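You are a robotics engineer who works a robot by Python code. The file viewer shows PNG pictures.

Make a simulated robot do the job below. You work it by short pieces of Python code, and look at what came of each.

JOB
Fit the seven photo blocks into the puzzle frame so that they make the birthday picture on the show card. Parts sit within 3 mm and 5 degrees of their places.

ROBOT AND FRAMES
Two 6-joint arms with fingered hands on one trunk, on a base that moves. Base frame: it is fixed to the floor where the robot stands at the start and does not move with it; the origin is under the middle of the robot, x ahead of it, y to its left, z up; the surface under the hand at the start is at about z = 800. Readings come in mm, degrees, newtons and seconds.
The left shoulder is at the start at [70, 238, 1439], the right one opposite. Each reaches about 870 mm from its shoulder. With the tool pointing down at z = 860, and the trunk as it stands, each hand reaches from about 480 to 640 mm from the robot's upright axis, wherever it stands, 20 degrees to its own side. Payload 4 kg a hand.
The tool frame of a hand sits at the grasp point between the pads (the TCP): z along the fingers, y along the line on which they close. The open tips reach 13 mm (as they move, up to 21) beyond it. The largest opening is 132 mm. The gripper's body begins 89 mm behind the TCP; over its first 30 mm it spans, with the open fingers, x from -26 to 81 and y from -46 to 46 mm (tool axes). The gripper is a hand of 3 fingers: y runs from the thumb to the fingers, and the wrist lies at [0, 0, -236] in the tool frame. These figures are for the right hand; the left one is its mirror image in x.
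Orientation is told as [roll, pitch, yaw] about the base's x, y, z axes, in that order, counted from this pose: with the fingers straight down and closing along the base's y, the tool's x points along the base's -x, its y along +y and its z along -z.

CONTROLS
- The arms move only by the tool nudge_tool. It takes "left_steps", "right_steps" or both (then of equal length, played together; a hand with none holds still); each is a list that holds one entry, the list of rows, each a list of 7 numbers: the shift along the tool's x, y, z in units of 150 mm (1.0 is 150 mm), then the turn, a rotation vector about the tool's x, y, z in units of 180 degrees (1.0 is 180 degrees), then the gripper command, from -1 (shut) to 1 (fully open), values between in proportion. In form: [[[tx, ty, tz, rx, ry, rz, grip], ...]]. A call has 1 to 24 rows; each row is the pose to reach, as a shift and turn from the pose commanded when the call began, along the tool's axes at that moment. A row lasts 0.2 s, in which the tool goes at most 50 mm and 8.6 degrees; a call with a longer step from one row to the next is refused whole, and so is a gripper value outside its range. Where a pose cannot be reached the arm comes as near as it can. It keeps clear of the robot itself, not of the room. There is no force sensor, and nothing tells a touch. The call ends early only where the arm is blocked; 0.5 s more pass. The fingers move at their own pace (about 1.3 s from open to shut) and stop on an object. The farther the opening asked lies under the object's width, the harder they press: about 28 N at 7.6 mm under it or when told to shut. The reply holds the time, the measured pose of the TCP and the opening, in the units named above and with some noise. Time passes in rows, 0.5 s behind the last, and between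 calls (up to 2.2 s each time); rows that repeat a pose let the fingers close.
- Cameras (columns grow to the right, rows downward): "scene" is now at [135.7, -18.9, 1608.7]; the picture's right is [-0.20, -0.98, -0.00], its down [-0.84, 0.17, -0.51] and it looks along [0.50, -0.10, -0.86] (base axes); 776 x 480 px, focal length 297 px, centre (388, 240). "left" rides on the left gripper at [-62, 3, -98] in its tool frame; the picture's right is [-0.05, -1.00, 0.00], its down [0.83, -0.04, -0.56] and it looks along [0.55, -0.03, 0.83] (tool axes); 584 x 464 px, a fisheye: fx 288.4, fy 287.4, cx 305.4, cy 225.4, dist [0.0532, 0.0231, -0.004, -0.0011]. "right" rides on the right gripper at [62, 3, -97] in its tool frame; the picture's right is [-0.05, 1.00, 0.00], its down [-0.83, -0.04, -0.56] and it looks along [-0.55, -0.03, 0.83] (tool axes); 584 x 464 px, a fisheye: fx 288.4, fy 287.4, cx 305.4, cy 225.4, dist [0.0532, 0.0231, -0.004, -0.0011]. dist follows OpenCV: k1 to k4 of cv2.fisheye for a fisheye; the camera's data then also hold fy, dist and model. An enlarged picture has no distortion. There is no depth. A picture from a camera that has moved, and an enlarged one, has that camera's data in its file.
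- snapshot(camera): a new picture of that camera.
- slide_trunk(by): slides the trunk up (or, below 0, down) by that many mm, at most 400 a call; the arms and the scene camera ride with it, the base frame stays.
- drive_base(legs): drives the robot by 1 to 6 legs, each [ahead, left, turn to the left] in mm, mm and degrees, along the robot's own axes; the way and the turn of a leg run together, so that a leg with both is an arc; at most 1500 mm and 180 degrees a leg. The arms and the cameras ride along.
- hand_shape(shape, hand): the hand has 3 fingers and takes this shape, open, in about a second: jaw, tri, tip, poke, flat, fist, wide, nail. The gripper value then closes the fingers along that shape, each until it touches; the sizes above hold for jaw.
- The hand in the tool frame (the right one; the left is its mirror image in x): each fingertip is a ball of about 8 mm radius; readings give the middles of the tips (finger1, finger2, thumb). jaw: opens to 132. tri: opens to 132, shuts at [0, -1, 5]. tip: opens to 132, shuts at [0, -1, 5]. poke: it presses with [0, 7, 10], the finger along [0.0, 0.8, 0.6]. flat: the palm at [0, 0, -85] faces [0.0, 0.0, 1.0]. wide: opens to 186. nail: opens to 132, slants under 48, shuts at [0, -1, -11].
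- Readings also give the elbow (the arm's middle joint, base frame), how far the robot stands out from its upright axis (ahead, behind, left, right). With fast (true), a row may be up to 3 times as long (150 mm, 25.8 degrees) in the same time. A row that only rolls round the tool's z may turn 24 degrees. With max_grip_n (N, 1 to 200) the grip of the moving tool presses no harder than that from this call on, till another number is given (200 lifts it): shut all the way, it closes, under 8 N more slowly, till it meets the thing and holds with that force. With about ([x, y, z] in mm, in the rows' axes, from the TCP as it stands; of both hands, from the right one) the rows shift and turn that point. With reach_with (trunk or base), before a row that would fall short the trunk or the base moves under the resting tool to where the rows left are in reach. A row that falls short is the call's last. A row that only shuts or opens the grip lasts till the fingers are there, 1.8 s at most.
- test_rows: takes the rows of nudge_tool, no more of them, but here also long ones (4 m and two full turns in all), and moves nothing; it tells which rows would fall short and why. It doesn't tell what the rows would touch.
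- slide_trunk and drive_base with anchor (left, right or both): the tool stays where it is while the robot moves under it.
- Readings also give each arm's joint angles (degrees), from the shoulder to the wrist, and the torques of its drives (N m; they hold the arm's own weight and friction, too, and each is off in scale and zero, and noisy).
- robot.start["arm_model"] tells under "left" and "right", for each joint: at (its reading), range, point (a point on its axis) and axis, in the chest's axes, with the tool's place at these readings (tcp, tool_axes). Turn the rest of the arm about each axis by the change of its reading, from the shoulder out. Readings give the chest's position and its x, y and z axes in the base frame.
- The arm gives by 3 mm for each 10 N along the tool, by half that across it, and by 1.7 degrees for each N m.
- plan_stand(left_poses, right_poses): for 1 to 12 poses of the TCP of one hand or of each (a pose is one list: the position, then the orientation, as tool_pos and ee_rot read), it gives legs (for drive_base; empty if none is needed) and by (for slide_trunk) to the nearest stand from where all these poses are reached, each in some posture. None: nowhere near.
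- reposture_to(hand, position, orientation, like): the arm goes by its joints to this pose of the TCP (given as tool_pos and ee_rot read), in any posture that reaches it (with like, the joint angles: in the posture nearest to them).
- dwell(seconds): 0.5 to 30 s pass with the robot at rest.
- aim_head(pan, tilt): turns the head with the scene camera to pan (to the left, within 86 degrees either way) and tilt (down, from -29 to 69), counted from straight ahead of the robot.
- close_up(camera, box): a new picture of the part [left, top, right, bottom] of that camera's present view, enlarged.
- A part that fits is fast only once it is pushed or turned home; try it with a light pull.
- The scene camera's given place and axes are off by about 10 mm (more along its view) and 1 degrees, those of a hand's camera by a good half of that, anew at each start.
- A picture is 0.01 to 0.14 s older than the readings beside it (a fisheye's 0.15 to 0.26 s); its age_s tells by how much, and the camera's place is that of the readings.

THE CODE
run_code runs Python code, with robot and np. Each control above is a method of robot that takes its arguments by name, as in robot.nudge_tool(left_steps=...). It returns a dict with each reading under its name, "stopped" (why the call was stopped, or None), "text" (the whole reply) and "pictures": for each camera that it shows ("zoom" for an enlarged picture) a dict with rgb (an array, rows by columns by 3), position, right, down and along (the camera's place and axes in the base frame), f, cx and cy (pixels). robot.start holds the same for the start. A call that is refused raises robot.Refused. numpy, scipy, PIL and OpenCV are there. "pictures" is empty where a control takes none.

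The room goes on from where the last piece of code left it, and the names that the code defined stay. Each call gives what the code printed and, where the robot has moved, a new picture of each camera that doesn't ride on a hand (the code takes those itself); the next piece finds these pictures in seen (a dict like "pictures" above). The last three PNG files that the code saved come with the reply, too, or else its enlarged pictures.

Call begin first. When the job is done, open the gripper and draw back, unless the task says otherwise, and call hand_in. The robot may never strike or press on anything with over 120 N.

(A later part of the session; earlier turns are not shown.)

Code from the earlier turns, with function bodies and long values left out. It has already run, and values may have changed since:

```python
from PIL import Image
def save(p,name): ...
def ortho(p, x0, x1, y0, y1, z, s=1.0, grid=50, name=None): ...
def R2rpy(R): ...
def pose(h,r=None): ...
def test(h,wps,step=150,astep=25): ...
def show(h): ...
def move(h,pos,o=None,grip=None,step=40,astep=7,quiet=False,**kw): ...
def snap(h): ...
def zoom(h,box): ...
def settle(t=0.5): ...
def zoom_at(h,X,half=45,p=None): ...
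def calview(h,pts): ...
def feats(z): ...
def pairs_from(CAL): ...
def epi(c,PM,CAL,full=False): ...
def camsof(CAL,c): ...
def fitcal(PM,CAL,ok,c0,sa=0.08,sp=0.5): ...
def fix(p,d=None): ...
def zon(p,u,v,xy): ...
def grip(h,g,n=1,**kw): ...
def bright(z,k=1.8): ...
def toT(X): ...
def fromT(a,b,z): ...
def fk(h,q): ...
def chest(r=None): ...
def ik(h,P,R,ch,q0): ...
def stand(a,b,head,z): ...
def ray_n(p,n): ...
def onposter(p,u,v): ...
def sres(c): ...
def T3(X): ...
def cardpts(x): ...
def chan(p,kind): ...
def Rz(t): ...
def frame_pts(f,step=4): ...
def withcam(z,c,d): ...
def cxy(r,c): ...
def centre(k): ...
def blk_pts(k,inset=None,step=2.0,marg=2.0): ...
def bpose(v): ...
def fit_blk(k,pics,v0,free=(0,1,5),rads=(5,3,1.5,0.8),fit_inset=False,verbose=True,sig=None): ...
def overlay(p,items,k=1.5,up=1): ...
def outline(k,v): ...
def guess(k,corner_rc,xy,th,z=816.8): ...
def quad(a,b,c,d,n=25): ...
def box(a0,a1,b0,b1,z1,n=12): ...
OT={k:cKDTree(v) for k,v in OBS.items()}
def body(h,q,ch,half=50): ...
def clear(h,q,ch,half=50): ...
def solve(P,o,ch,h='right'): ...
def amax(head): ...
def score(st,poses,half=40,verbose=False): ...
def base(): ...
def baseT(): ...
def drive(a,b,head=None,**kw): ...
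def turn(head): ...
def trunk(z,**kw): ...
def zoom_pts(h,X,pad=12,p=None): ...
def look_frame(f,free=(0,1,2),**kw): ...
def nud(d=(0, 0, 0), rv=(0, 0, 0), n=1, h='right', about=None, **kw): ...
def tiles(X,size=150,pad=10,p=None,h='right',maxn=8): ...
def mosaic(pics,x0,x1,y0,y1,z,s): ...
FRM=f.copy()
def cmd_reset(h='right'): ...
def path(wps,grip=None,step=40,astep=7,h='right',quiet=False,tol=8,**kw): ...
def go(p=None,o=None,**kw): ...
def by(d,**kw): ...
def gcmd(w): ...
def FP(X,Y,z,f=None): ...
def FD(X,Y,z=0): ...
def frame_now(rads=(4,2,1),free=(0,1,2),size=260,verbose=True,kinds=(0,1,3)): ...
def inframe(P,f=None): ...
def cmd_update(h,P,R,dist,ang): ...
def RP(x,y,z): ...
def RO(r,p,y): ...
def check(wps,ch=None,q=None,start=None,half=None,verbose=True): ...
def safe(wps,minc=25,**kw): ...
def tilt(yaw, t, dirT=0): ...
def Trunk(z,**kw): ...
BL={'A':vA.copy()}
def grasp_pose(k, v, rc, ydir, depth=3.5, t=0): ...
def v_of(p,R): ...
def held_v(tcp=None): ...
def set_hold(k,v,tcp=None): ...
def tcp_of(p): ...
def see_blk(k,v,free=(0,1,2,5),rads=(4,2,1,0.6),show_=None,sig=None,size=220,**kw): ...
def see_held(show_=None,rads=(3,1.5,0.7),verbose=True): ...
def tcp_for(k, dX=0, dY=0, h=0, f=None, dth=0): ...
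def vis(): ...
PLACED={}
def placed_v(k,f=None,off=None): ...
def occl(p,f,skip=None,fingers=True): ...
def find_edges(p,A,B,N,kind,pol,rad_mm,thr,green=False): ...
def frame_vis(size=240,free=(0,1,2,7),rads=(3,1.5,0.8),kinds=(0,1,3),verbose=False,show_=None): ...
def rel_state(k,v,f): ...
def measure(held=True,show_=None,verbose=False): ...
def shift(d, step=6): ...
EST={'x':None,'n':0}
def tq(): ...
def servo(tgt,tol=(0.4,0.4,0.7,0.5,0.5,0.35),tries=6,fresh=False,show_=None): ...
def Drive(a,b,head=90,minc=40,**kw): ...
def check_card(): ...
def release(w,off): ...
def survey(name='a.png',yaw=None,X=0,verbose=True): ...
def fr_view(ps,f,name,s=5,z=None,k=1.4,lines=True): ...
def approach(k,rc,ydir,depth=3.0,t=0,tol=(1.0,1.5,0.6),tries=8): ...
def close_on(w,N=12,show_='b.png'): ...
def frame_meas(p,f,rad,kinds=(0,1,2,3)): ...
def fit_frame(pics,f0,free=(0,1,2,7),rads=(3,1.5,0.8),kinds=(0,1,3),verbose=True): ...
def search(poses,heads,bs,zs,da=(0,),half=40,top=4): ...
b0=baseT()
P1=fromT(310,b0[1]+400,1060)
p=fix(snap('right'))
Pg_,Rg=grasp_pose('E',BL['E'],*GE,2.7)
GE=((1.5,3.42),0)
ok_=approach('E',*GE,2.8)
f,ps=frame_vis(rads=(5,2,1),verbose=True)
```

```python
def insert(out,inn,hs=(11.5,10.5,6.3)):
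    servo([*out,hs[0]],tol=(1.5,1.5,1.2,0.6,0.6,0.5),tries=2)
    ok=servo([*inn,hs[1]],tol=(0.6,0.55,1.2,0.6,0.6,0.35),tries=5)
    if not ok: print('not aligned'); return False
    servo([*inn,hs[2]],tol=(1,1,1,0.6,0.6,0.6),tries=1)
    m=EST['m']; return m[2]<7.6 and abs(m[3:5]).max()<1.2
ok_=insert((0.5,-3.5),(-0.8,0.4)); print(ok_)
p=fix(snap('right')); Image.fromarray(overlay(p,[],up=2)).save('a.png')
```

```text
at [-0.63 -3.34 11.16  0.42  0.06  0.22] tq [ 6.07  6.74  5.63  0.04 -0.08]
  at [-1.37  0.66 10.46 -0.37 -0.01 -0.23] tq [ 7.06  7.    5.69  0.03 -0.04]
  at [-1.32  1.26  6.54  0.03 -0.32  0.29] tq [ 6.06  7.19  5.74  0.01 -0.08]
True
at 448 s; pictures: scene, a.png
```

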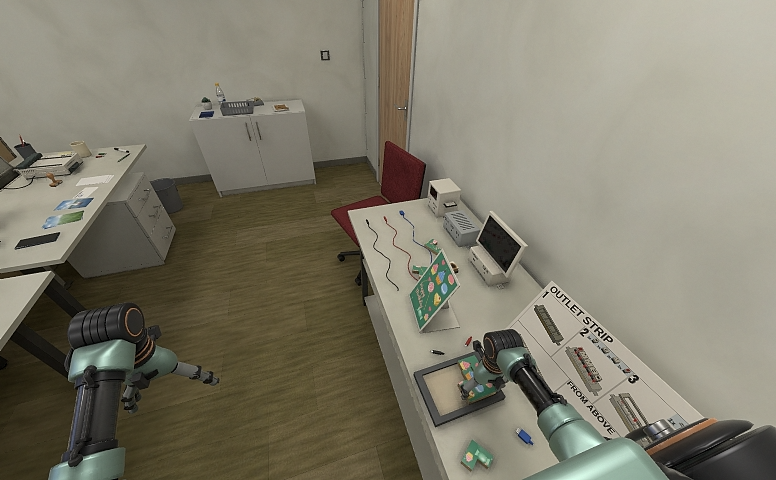

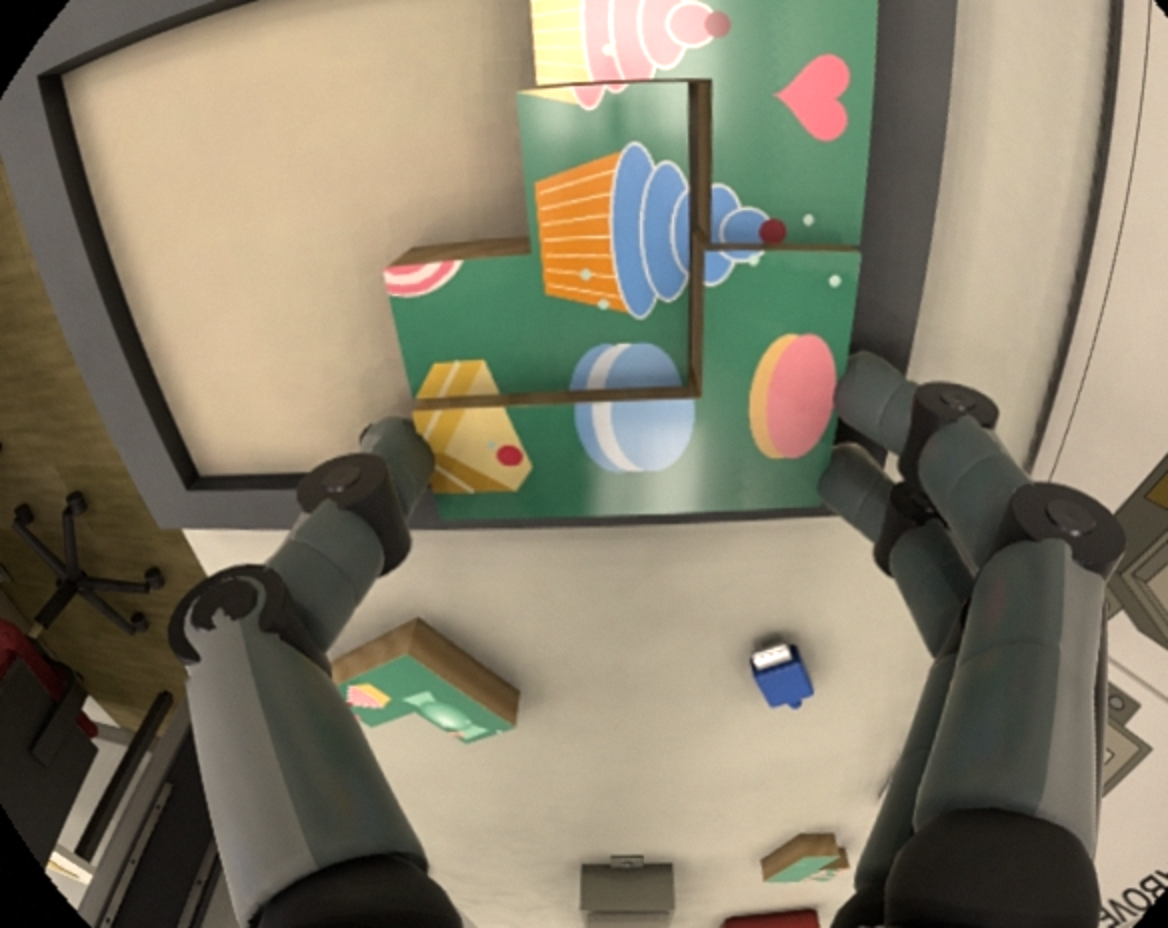

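```python
servo([0.6,-0.6,3.8],tol=(0.55,0.55,0.8,0.7,0.7,0.5),tries=4)
release(100,EST['m'][[0,1,5]]); by([0,0,30],step=10)
f,ps=survey()
```

```text
at [ 0.59 -0.69  3.86 -0.02 -0.24 -0.19] tq [ 6.73  7.    5.37  0.04 -0.09]
open 96.8
right t 452.2 [562.0, -270.9, 866.6] [-0.1, 0.0, -97.3] w 96.8 q [-2.7, 26.8, 0.0, 79.1, 27.6, -77.4, 83.8]
frame [ 520.92 -220.26   -7.02  818.9 ] n 249 med 0.075 inl 0.87 sd [0.06 0.03 0.02 0.08]
   D [-3.04  0.7   0.73  0.14]
   C [0.59 0.85 0.72 0.07]
   E [ 0.34 -0.49  0.82 -0.41]
at 455 s; pictures: scene, a.png
```

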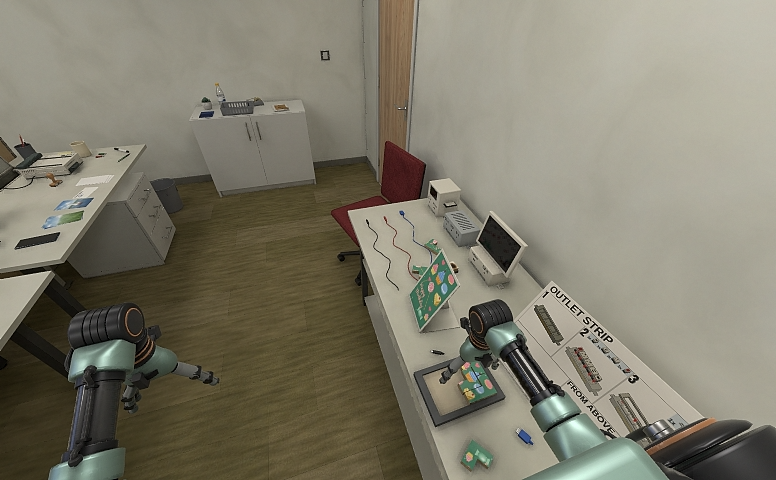

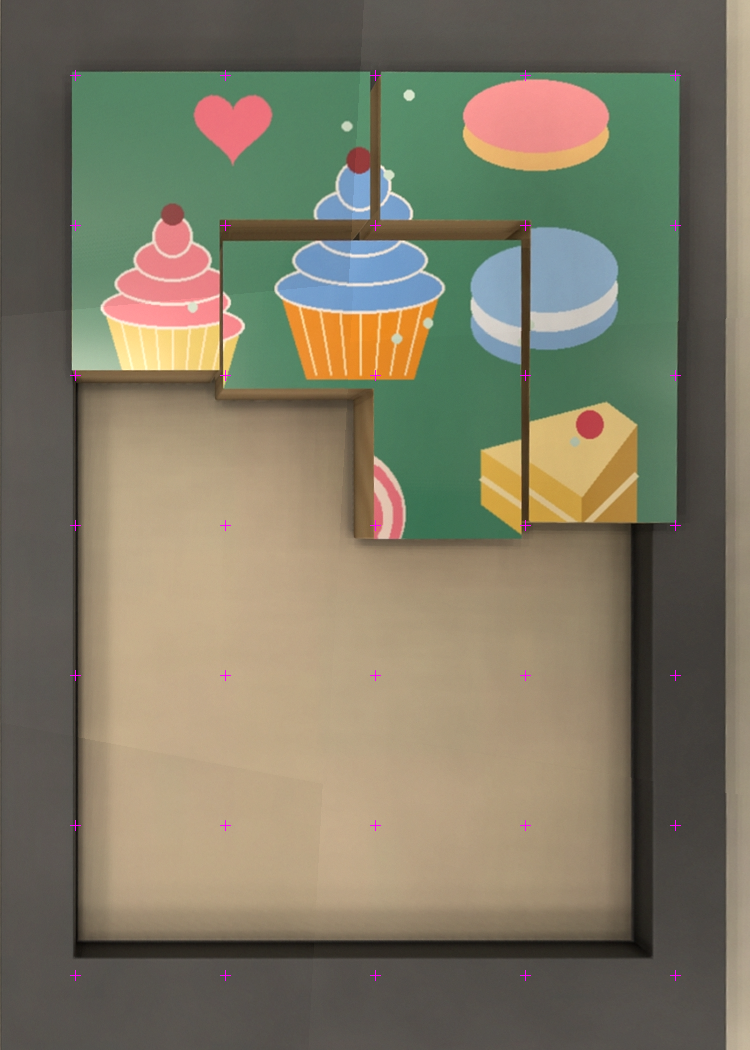

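```python
b0=baseT(); safe([(fromT(150,b0[1]+420,1030),[0,0,-30]),(fromT(310,b0[1]+400,1075),[0,0,-10])])
Drive(-235,-100); settle()
s_=fix(snap('scene')); Gw=fromT(270,310,817); z=fix(zoom_at('scene',Gw,60,s_))
ortho(z,Gw[0]-150,Gw[0]+150,Gw[1]-190,Gw[1]+160,817.5,3.2,20,'a.png')
p=fix(snap('right')); save(p,'b.png')
```

```text
right t 458.7 [689.3, -274.6, 1074.1] [0.2, -0.1, -9.8] w 131.4 q [-5.9, 65.9, 0.0, 92.0, 65.5, -84.8, 3.2]
base [-231.1 -107.8   89.5] tcp [ 321.7  292.4 1074. ] chest z 1484.9
at 463 s; pictures: scene, a.png, b.png
```

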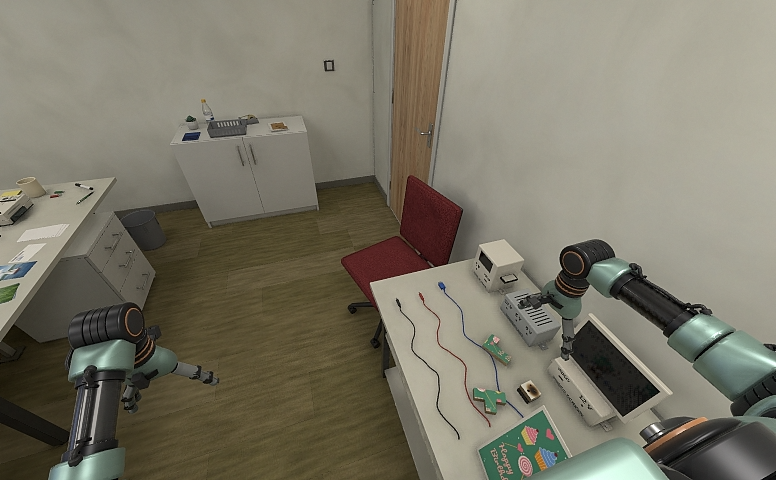

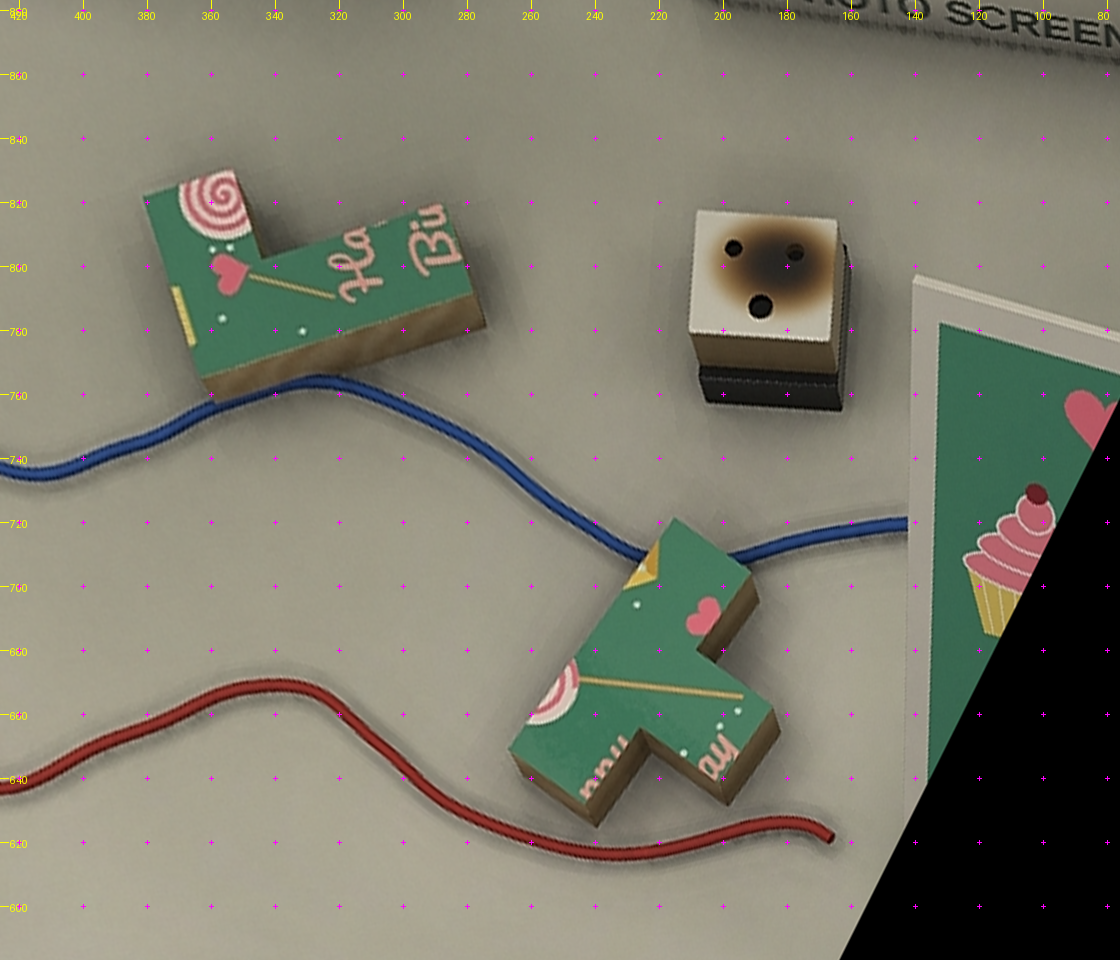

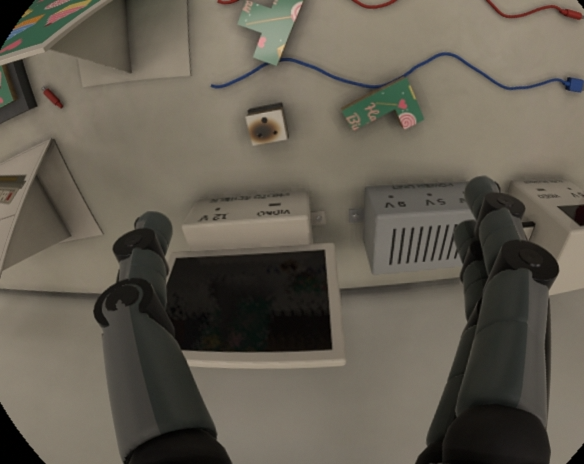

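```python
BL['G']=fit_blk('G',[z],guess('G',(3,1),(649,267),54.2,817.5),rads=(3,1.5,0.8))
BL['F']=fit_blk('F',[z],guess('F',(2,0),(766,363),108,817.5),rads=(3,1.5,0.8))
GG=((3.5,2.5),90); Pg_,Rg=grasp_pose('G',BL['G'],*GG,2.7); print(T3(Pg_),R2rpy(Rg))
search([(Pg_,Rg),(Pg_+[0,0,120],Rg)],(90,),(-200,-150,-100,-50,0,50),(1430,1488),da=(20,100,200),half=60)
```

```text
fit G [672.51 223.29 817.5    0.     0.    54.31   0.27] n 91 of 140 med 0.041 inl 0.96
fit F [797.54 334.9  817.5    0.     0.   107.44   0.27] n 93 of 140 med 0.041 inl 0.95
[219.7 265.2 822. ] [ 0.         0.        54.3145989]
(6.4, (-230, 50, 90, 1488))
(6.4, (-230, 0, 90, 1488))
(6.4, (-230, -50, 90, 1488))
(6.4, (-230, -100, 90, 1488))
    [219.7 265.2 822. ] [-30  35   0  87  37 -58 -65] 0 socket 16 arm over table 206
    [219.7 265.2 942. ] [-50  68   0 112  49 -52 -37] 0 card 33 arm over table 326
at 463 s; pictures: none, as the robot has not moved
```

```python
def clears(q,half,ch=None):
    S=body('right',q,ch or chest(),half); return {k:round((t.query(S[:,:3])[0]-S[:,3]).min()) for k,t in OT.items() if (t.query(S[:,:3])[0]-S[:,3]).min()<80}
grip('right',gcmd(104))
wps=[(fromT(260,330,1040),[0,0,20]),(fromT(235,310,960),Rg),(fromT(225,280,890),Rg)]
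w,e,q=check(wps)
for dz in (60,30,0):
    q,e=ik('right',Pg_+[0,0,dz],Rg,chest(),q); print(dz,q.round(),clears(q,60))
safe(wps); settle(); BL['G']=see_blk('G',BL['G'],rads=(8,4,2,1,0.6))
p=fix(snap('right')); Image.fromarray(overlay(p,[(outline('G',BL['G']),(255,0,255))],up=2)).save('a.png')
s_=fix(snap('scene')); save(zoom_at('scene',pose('right')[0]+[0,0,60],70,s_),'b.png')
```

```text
to [ 260.  330. 1040.] q [  6  45   0  90  45 -96 -29] err 0 clear ('card', 116) arm low 1197
  to [235. 310. 960.] q [  1  37   0  86  37 -88 -66] err 0 clear ('card', 75) arm low 1144
  to [225. 280. 890.] q [ -3  32   0  80  33 -79 -69] err 0 clear ('card', 36) arm low 1074
60 [ -5.  32.   0.  81.  33. -77. -68.] {'card': 21, 'socket': 42}
30 [ -3.  29.   0.  74.  30. -73. -71.] {'card': 19, 'socket': 29}
0 [ -0.  26.   0.  66.  28. -68. -75.] {'card': 20, 'socket': 16}
right t 468.2 [682.8, 244.5, 890.5] [0.0, 0.0, 54.4] w 101.4 q [-3.0, 32.1, 0.0, 80.6, 32.7, -78.9, -68.6]
fit G [673.76 222.83 817.92   0.     0.    54.29   0.27] n 98 of 140 med 0.015 inl 0.98
at 469 s; pictures: scene, a.png, b.png
```

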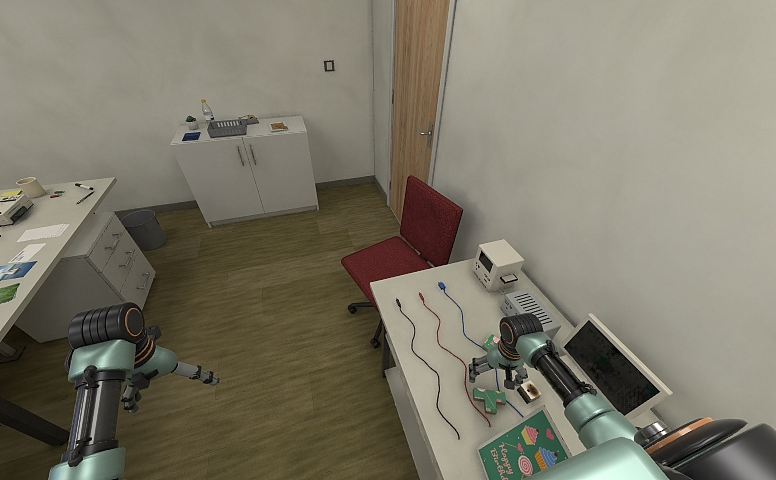

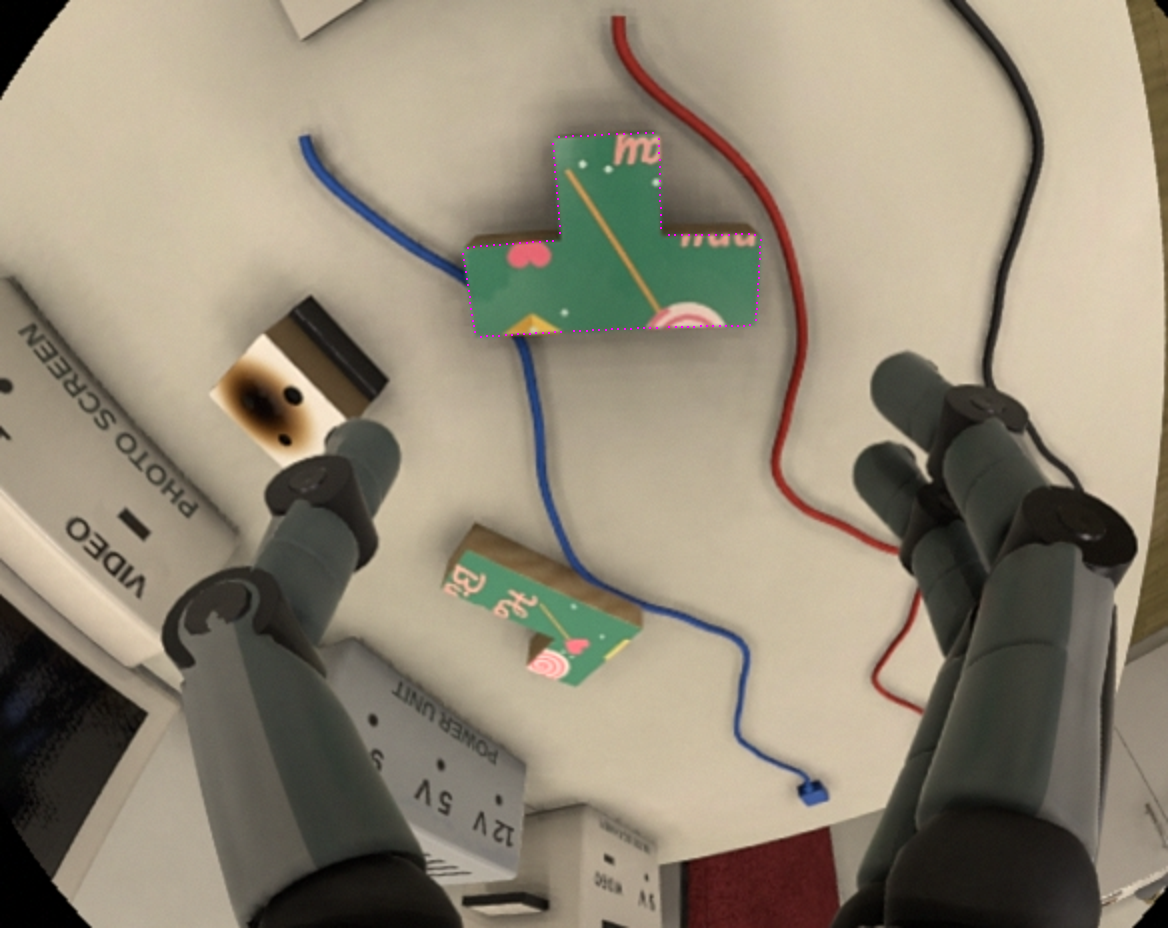

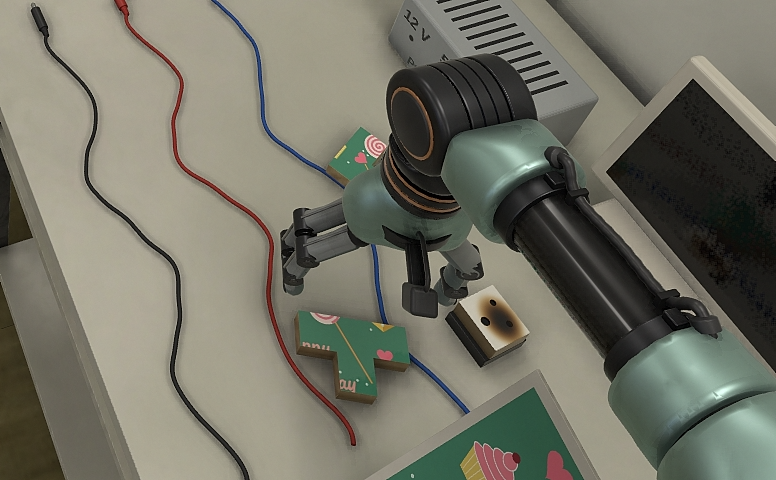

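```python
Pg_,Rg=grasp_pose('G',BL['G'],*GG,2.7); safe([(Pg_+[0,0,35],Rg)],minc=14,step=15)
ok_=approach('G',*GG,2.8,tol=(0.6,1.5,0.6))
p=fix(snap('right')); Image.fromarray(overlay(p,[(outline('G',BL['G']),(255,0,255))],up=2)).save('a.png')
if ok_:
    close_on(90); by([0,0,25],step=8); settle(); see_held('b.png')
    save(snap('right'),'c.png')
```

```text
right t 469.7 [678.9, 227.7, 857.8] [0.1, 0.1, 54.4] w 101.4 q [-4.3, 30.0, 0.0, 76.4, 31.3, -73.9, -70.6]
  err in tool axes [-0.3   1.94  0.52] [ 0.05 -0.05 -0.17]
  err in tool axes [ 0.36 -0.39 -0.49] [-0.02 -0.1  -0.17]
width 83.8 [[10.8, 48.8, 6.0], [-11.2, 48.7, 5.7], [0.5, -52.3, 3.6]]
fit G [674.32 222.29 818.65   0.04   0.27  54.     0.27] n 91 of 280 med 0.016 inl 0.97
  in hand: moved [ 0.3  -0.93  0.16] [-0.11  0.27  0.12] p [ 8.16 -1.31  3.58]
right t 477.8 [675.6, 229.6, 844.4] [0.0, 0.0, 54.4] w 83.8 q [-3.0, 28.4, 0.0, 73.6, 29.9, -72.5, -71.6]
fit G [672.57 221.22 844.01   0.2   -0.01  54.09   0.27] n 89 of 280 med 0.018 inl 0.98
  in hand: moved [-0.04 -0.    0.2 ] [-0.1  -0.22 -0.01] p [ 8.12 -1.31  3.77]
at 478 s; pictures: scene, a.png, b.png, c.png
```

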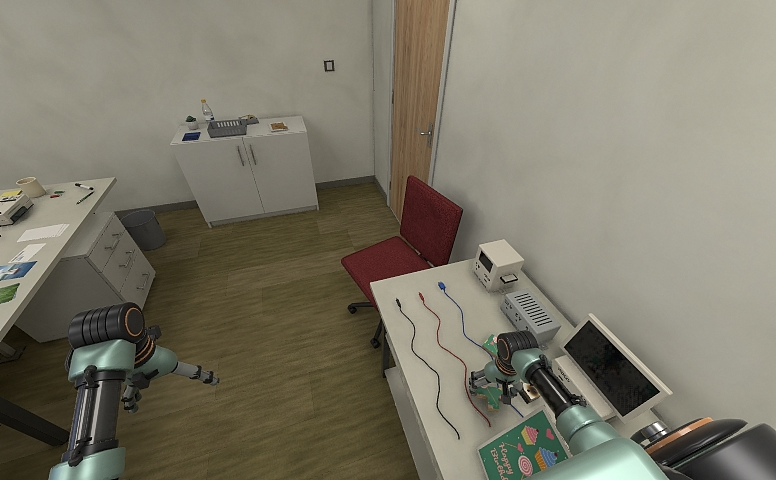

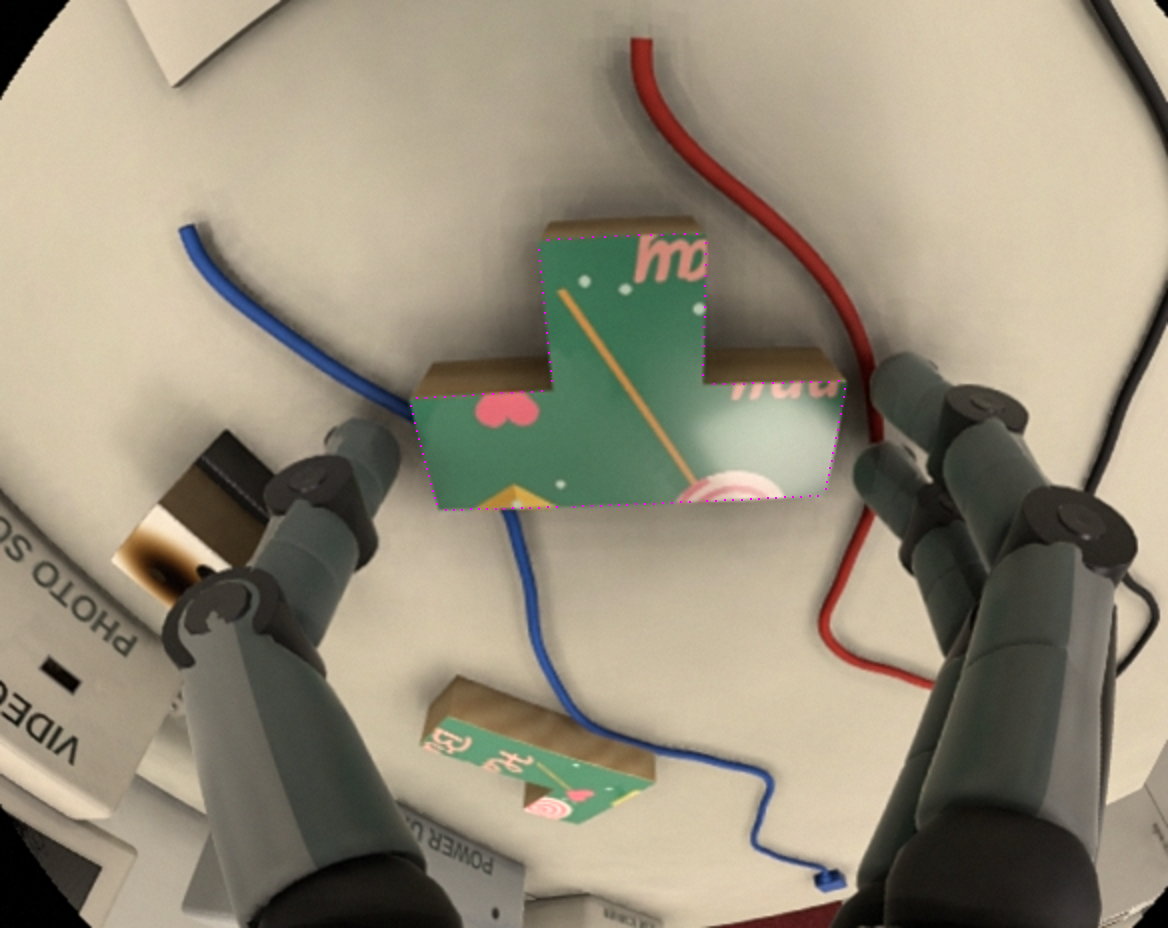

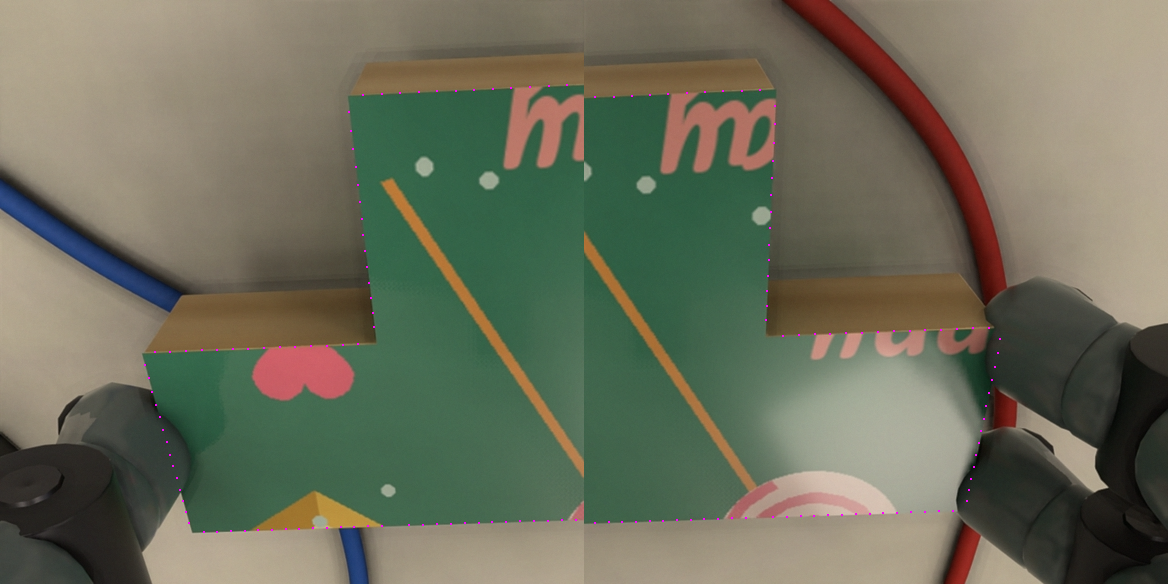

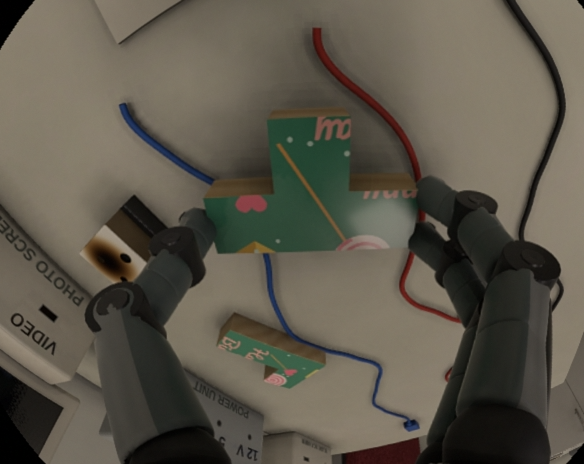

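```python
safe([(fromT(228,300,900),None),(fromT(240,320,980),None),(fromT(270,330,1050),[0,0,20]),(fromT(320,295,1085),[0,0,-7])],minc=14)
Drive(-240,-640)
safe([(fromT(170,-240,1000),None),(fromT(130,-225,930),None)]); settle(); see_held()
f,ps=frame_vis(rads=(5,2,1),verbose=True); FRM[:3]=f[:3]
safe([tcp_for('G',-7,1.5,h=40)]); check([tcp_for('G',0,0,h=3)])
servo([-7,1.5,22],tol=(1,1,1,0.5,0.5,0.4),fresh=True,show_='a.png')
```

```text
right t 481.5 [781.1, 243.6, 1083.7] [0.1, 0.1, -7.4] w 83.8 q [-4.9, 66.6, 0.0, 92.5, 66.4, -86.0, 0.5]
base [-234.5 -637.4   90.4] tcp [ 310.4 -230.2 1086. ] chest z 1486.0
right t 487.9 [513.2, -243.7, 928.2] [0.1, 0.0, -6.3] w 83.8 q [-1.7, 22.6, 0.0, 92.9, 22.6, -90.8, -0.8]
fit G [ 506.61 -243.77  925.13    0.08    0.03   -6.73    0.27] n 81 of 280 med 0.026 inl 0.98
  in hand: moved [-0.18 -0.05  0.24] [ 0.01 -0.01 -0.02] p [ 7.95 -1.36  4.01]
frame [ 522.31 -221.77   -7.05  819.1 ] n 200 med 0.14 inl 0.76 sd [0.05 0.05 0.04 0.07]
right t 489.2 [497.9, -229.6, 872.4] [-0.3, 0.1, -6.9] w 83.8 q [1.9, 16.3, 0.0, 80.3, 16.4, -82.6, -4.2]
  to [ 120.1 -218.   836. ] q [  4  16   0  70  16 -75  -7] err 0 clear ('card', 151) arm low 1020
  start [-6.24  1.76 39.08  0.13 -0.15 -0.23]
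  at [-7.69  2.51 22.92 -0.22  0.    0.25] tq [ 7.05  4.78  5.8  -0.02 -0.13]
  at [-7.15  1.37 22.68 -0.26 -0.02 -0.31] tq [ 7.37  4.23  5.85  0.11 -0.14]
at 492 s; pictures: scene, a.png
```

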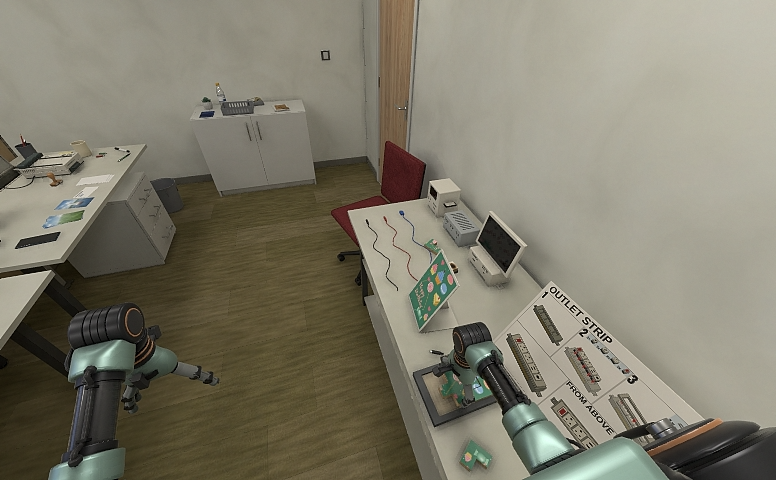

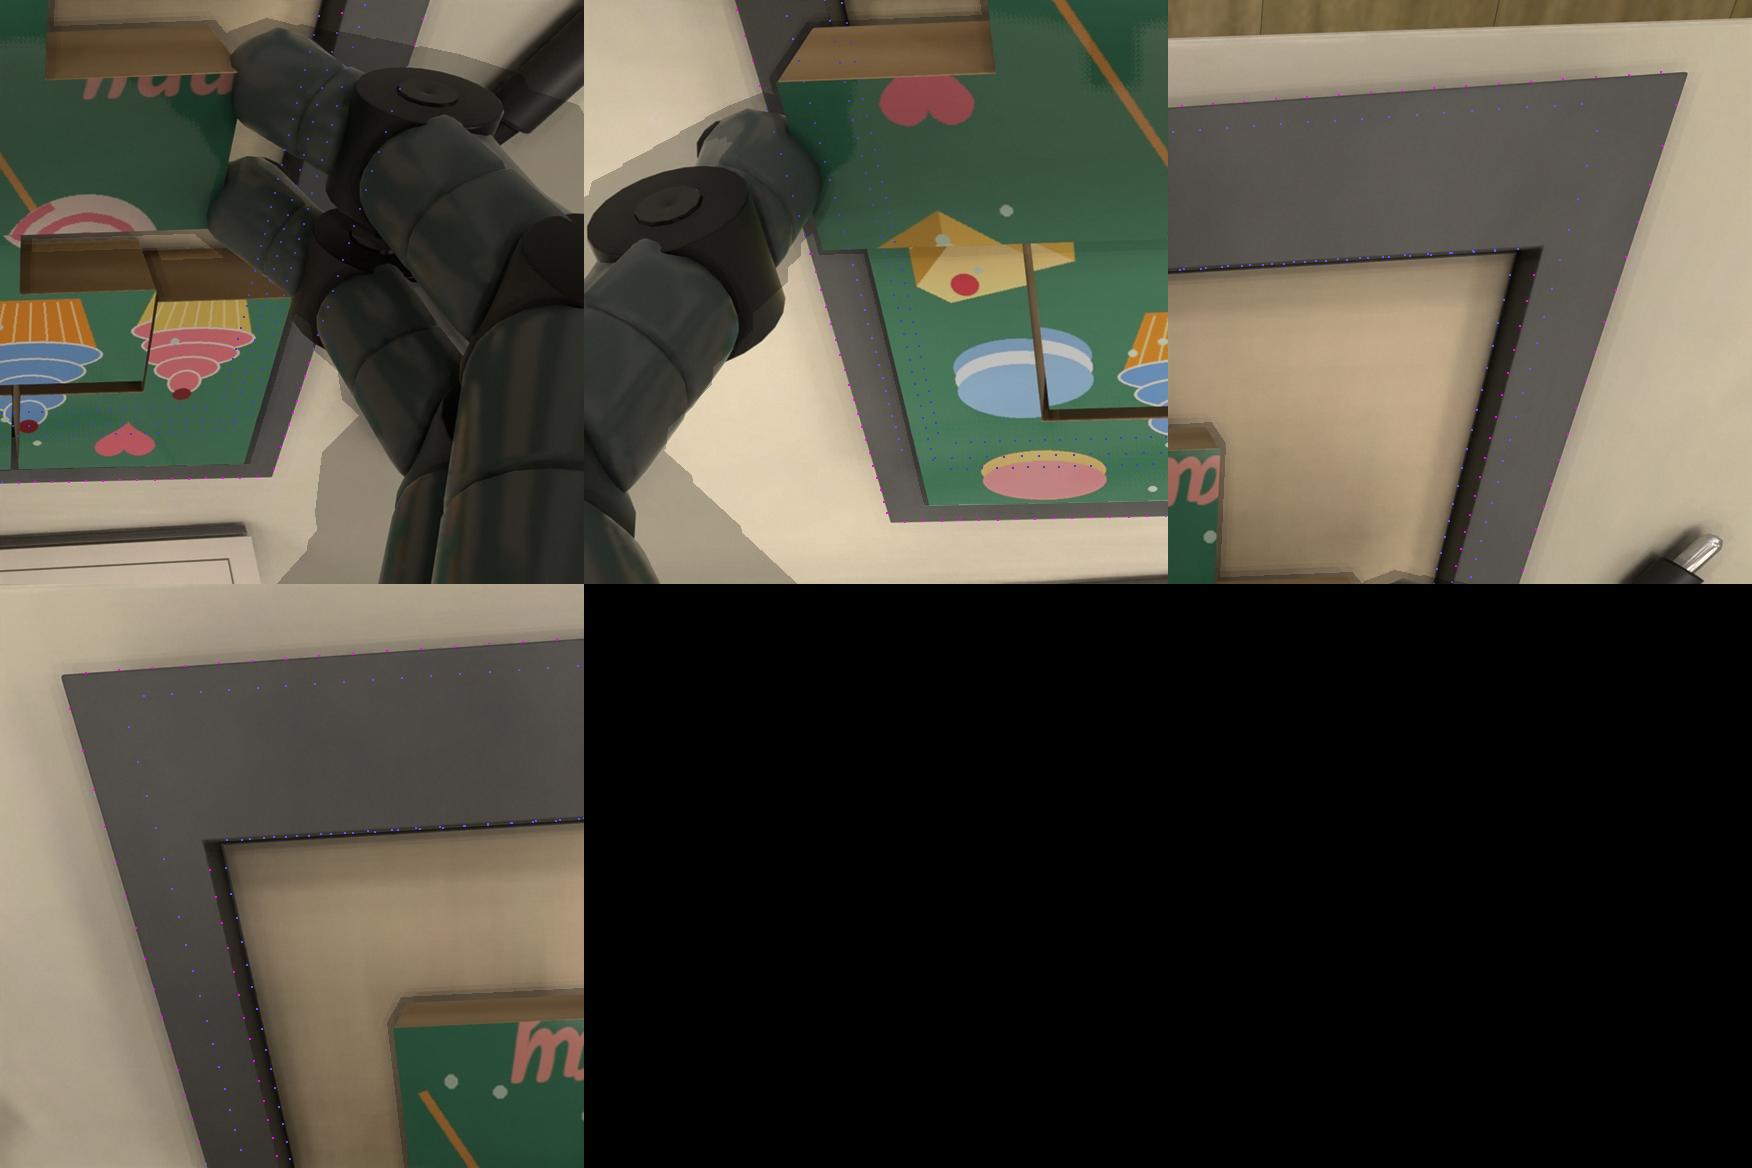

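```python
servo([-7,1.5,11],tol=(1.2,1.2,1.2,0.7,0.7,0.6),tries=2)
servo([-6,1.2,4.5],tol=(1.2,1.2,1.2,0.7,0.7,0.6),tries=1)
servo([0.6,0.2,4.5],tol=(0.6,0.8,1.2,0.8,0.8,0.5),tries=2)
PLACED['D'][0]=0.3
servo([-4,-0.7,3.8],tol=(0.8,0.5,0.8,0.7,0.7,0.4),tries=4)
release(100,EST['m'][[0,1,5]]); by([0,0,30],step=10)
f,ps=survey()
```

```text
at [-5.56  1.08 11.61 -0.18 -0.05 -0.27] tq [ 7.24  3.92  5.66  0.04 -0.15]
  at [-6.81  1.44 11.07  0.11 -0.31  0.25] tq [ 7.5   4.4   6.13  0.03 -0.18]
  at [-5.81  2.08  4.6   0.36  0.33  0.22] tq [ 6.89  3.81  5.86  0.03 -0.13]
  at [ 0.62 -0.29  4.18  0.26  0.22  0.21] tq [ 7.37  3.92  5.71 -0.05 -0.05]
  at [-3.9  -0.57  3.99 -0.43 -0.    0.22] tq [ 7.54  4.45  5.96  0.06 -0.12]
open 99.9
right t 500.4 [500.5, -233.2, 866.3] [-0.4, 0.0, -6.6] w 99.8 q [1.7, 16.5, 0.0, 79.2, 16.7, -81.7, -4.9]
frame [ 522.18 -220.83   -7.1   818.82] n 239 med 0.079 inl 0.86 sd [0.06 0.03 0.02 0.07]
   D [0.17 0.16 0.75 0.31]
   C [0.58 0.83 0.84 0.03]
   E [ 0.45 -0.66  0.58 -0.25]
   G [-3.38 -0.48  0.72  0.63]
at 505 s; pictures: scene, a.png
```

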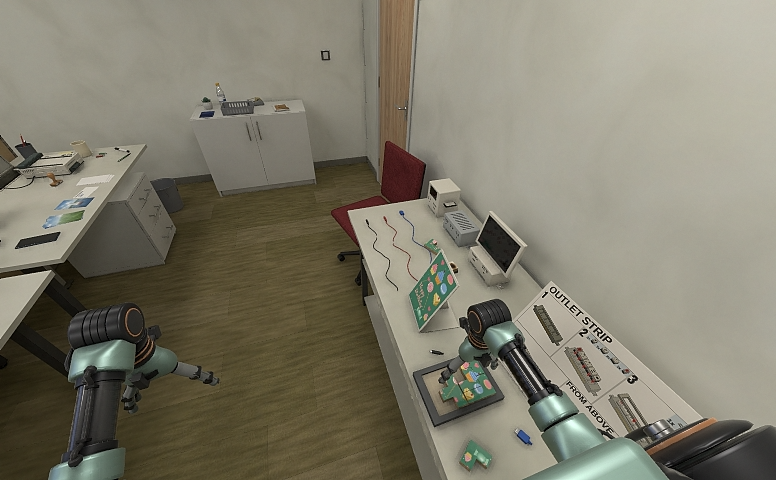

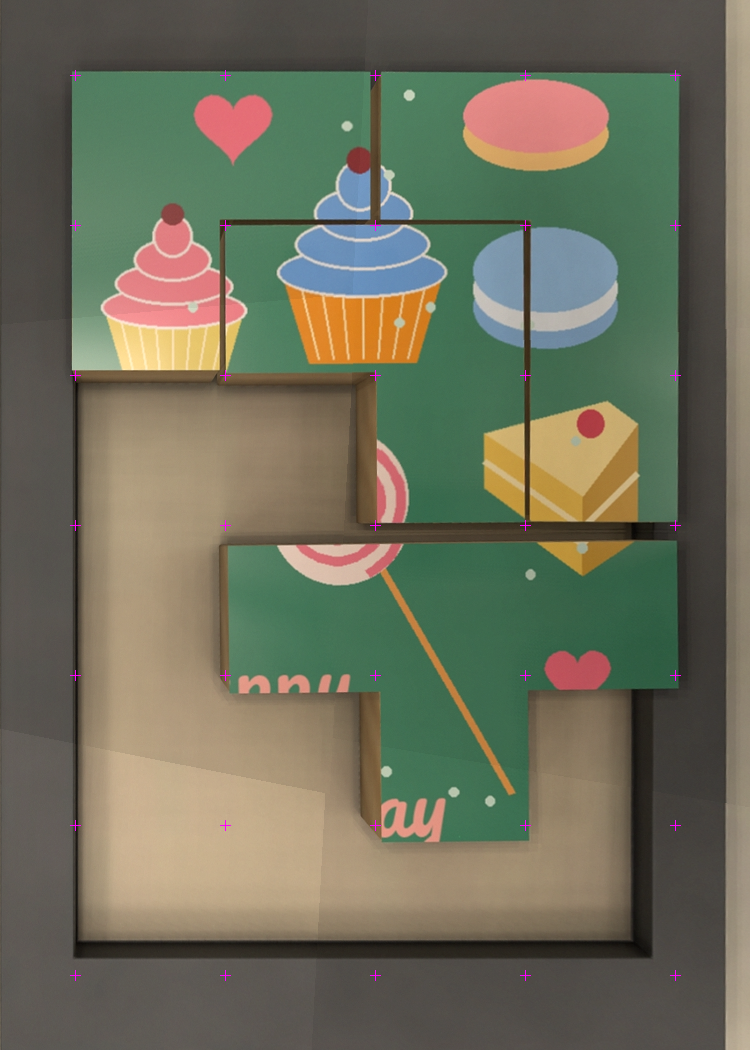

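```python
GF=((4.45,0.5),90); Pg_,Rg=grasp_pose('F',BL['F'],*GF,2.7); print(T3(Pg_),R2rpy(Rg))
grip('right',gcmd(46))
b0=baseT(); safe([(fromT(150,b0[1]+420,1030),[0,0,-20]),(fromT(310,b0[1]+400,1075),[0,0,40])])
Drive(-235,-40)
wps=[(fromT(315,350,1000),Rg),(Pg_+[0,0,55],Rg)]
w,e,q=check(wps); q,e=ik('right',Pg_,Rg,chest(),q); print(q.round(),e,clears(q,31))
q,e=ik('right',Pg_,Rg,(chest()[0]-[0,0,50],chest()[1]),q); print(q.round(),e)
```

```text
[332.3 351.9 822. ] [  0.           0.         107.44231993]
right t 512.8 [690.4, -281.9, 1073.1] [0.2, 0.2, 39.7] w 46.3 q [-8.9, 68.3, 0.0, 93.1, 68.1, -82.2, -45.2]
base [-222.3  -31.1   88.4] tcp [ 332.5  348.5 1073. ] chest z 1485.7
  to [ 315.  350. 1000.] q [  -4   52    0   86   53  -84 -121] err 0 clear ('power', 135) arm low 1184
  to [332.3 351.9 876. ] q [   7   37    0   57   39  -71 -138] err 0 clear ('socket', 63) arm low 1061
[  17.   32.    0.   36.   35.  -61. -147.] 2.767091594045482e-13 {'monitor': 75, 'power': 67, 'socket': 54}
[   8.   37.    0.   56.   39.  -71. -138.] 1.6598645893424143e-13
at 517 s; pictures: scene
```

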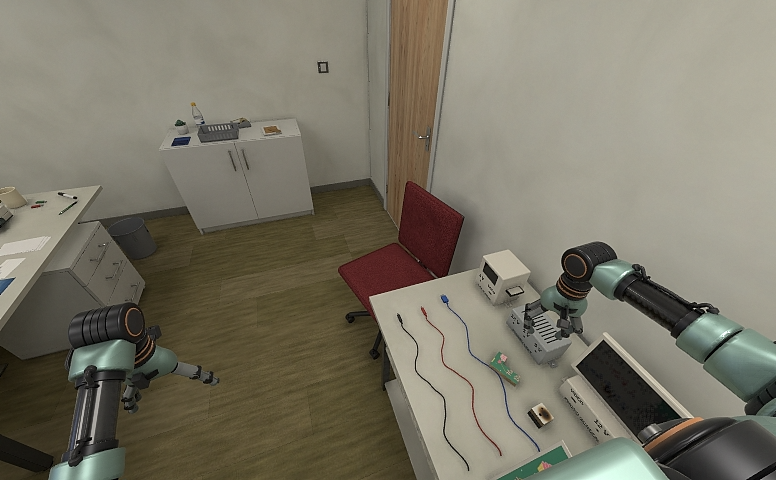

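```python
safe([(fromT(315,350,1000),Rg),(Pg_+[0,0,95],Rg)]); Trunk(1450); settle(); BL['F']=see_blk('F',BL['F'],rads=(8,4,2,1,0.6))
ok_=approach('F',*GF,2.8,tol=(0.7,1.5,0.6))
p=fix(snap('right')); Image.fromarray(overlay(p,[(outline('F',BL['F']),(255,0,255))],up=2)).save('a.png')
if ok_:
    close_on(30,N=16); by([0,0,20],step=7); settle(); see_held('b.png'); settle(3); see_held()
```

```text
right t 520.7 [803.1, 298.2, 916.6] [0.0, 0.0, 107.7] w 46.3 q [2.7, 41.9, 0.0, 68.4, 43.2, -76.6, -132.4]
chest [193.5, 2.4, 1453.4] tcp [334.  352.9 884. ]
fit F [798.23 334.39 818.43   0.     0.   107.4    0.27] n 94 of 140 med 0.019 inl 0.97
  err in tool axes [-1.67  0.62  0.49] [ 0.08 -0.19  0.36]
  err in tool axes [-1.06  0.09 -0.1 ] [-0.16  0.51 -0.11]
  err in tool axes [-0.32  0.25  0.43] [-0.3   0.01 -0.11]
width 25.4 [[12.4, 19.5, 5.3], [-12.2, 20.2, 4.8], [0.3, -20.4, 3.4]]
fit F [798.76 334.44 818.26  -0.69   0.49 107.85   0.27] n 82 of 140 med 0.018 inl 0.99
  in hand: moved [ 0.07 -0.13 -0.85] [ 0.7   0.47 -0.42] p [-36.21  -7.44   3.67]
right t 530.8 [803.2, 299.2, 842.4] [0.3, 0.1, 107.6] w 25.1 q [7.1, 37.0, 0.0, 57.8, 39.2, -71.6, -137.6]
fit F [799.58 335.3  837.9   -0.41   1.04 107.85   0.27] n 85 of 140 med 0.013 inl 1.0
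  in hand: moved [-0.08  0.    0.24] [0.05 0.17 0.01] p [-36.29  -7.44   3.92]
fit F [799.48 335.41 837.81  -0.4    1.02 107.85   0.27] n 85 of 140 med 0.012 inl 1.0
  in hand: moved [ 0. -0. -0.] [-0.01 -0.    0.  ] p [-36.29  -7.44   3.92]
at 534 s; pictures: scene, a.png, b.png
```

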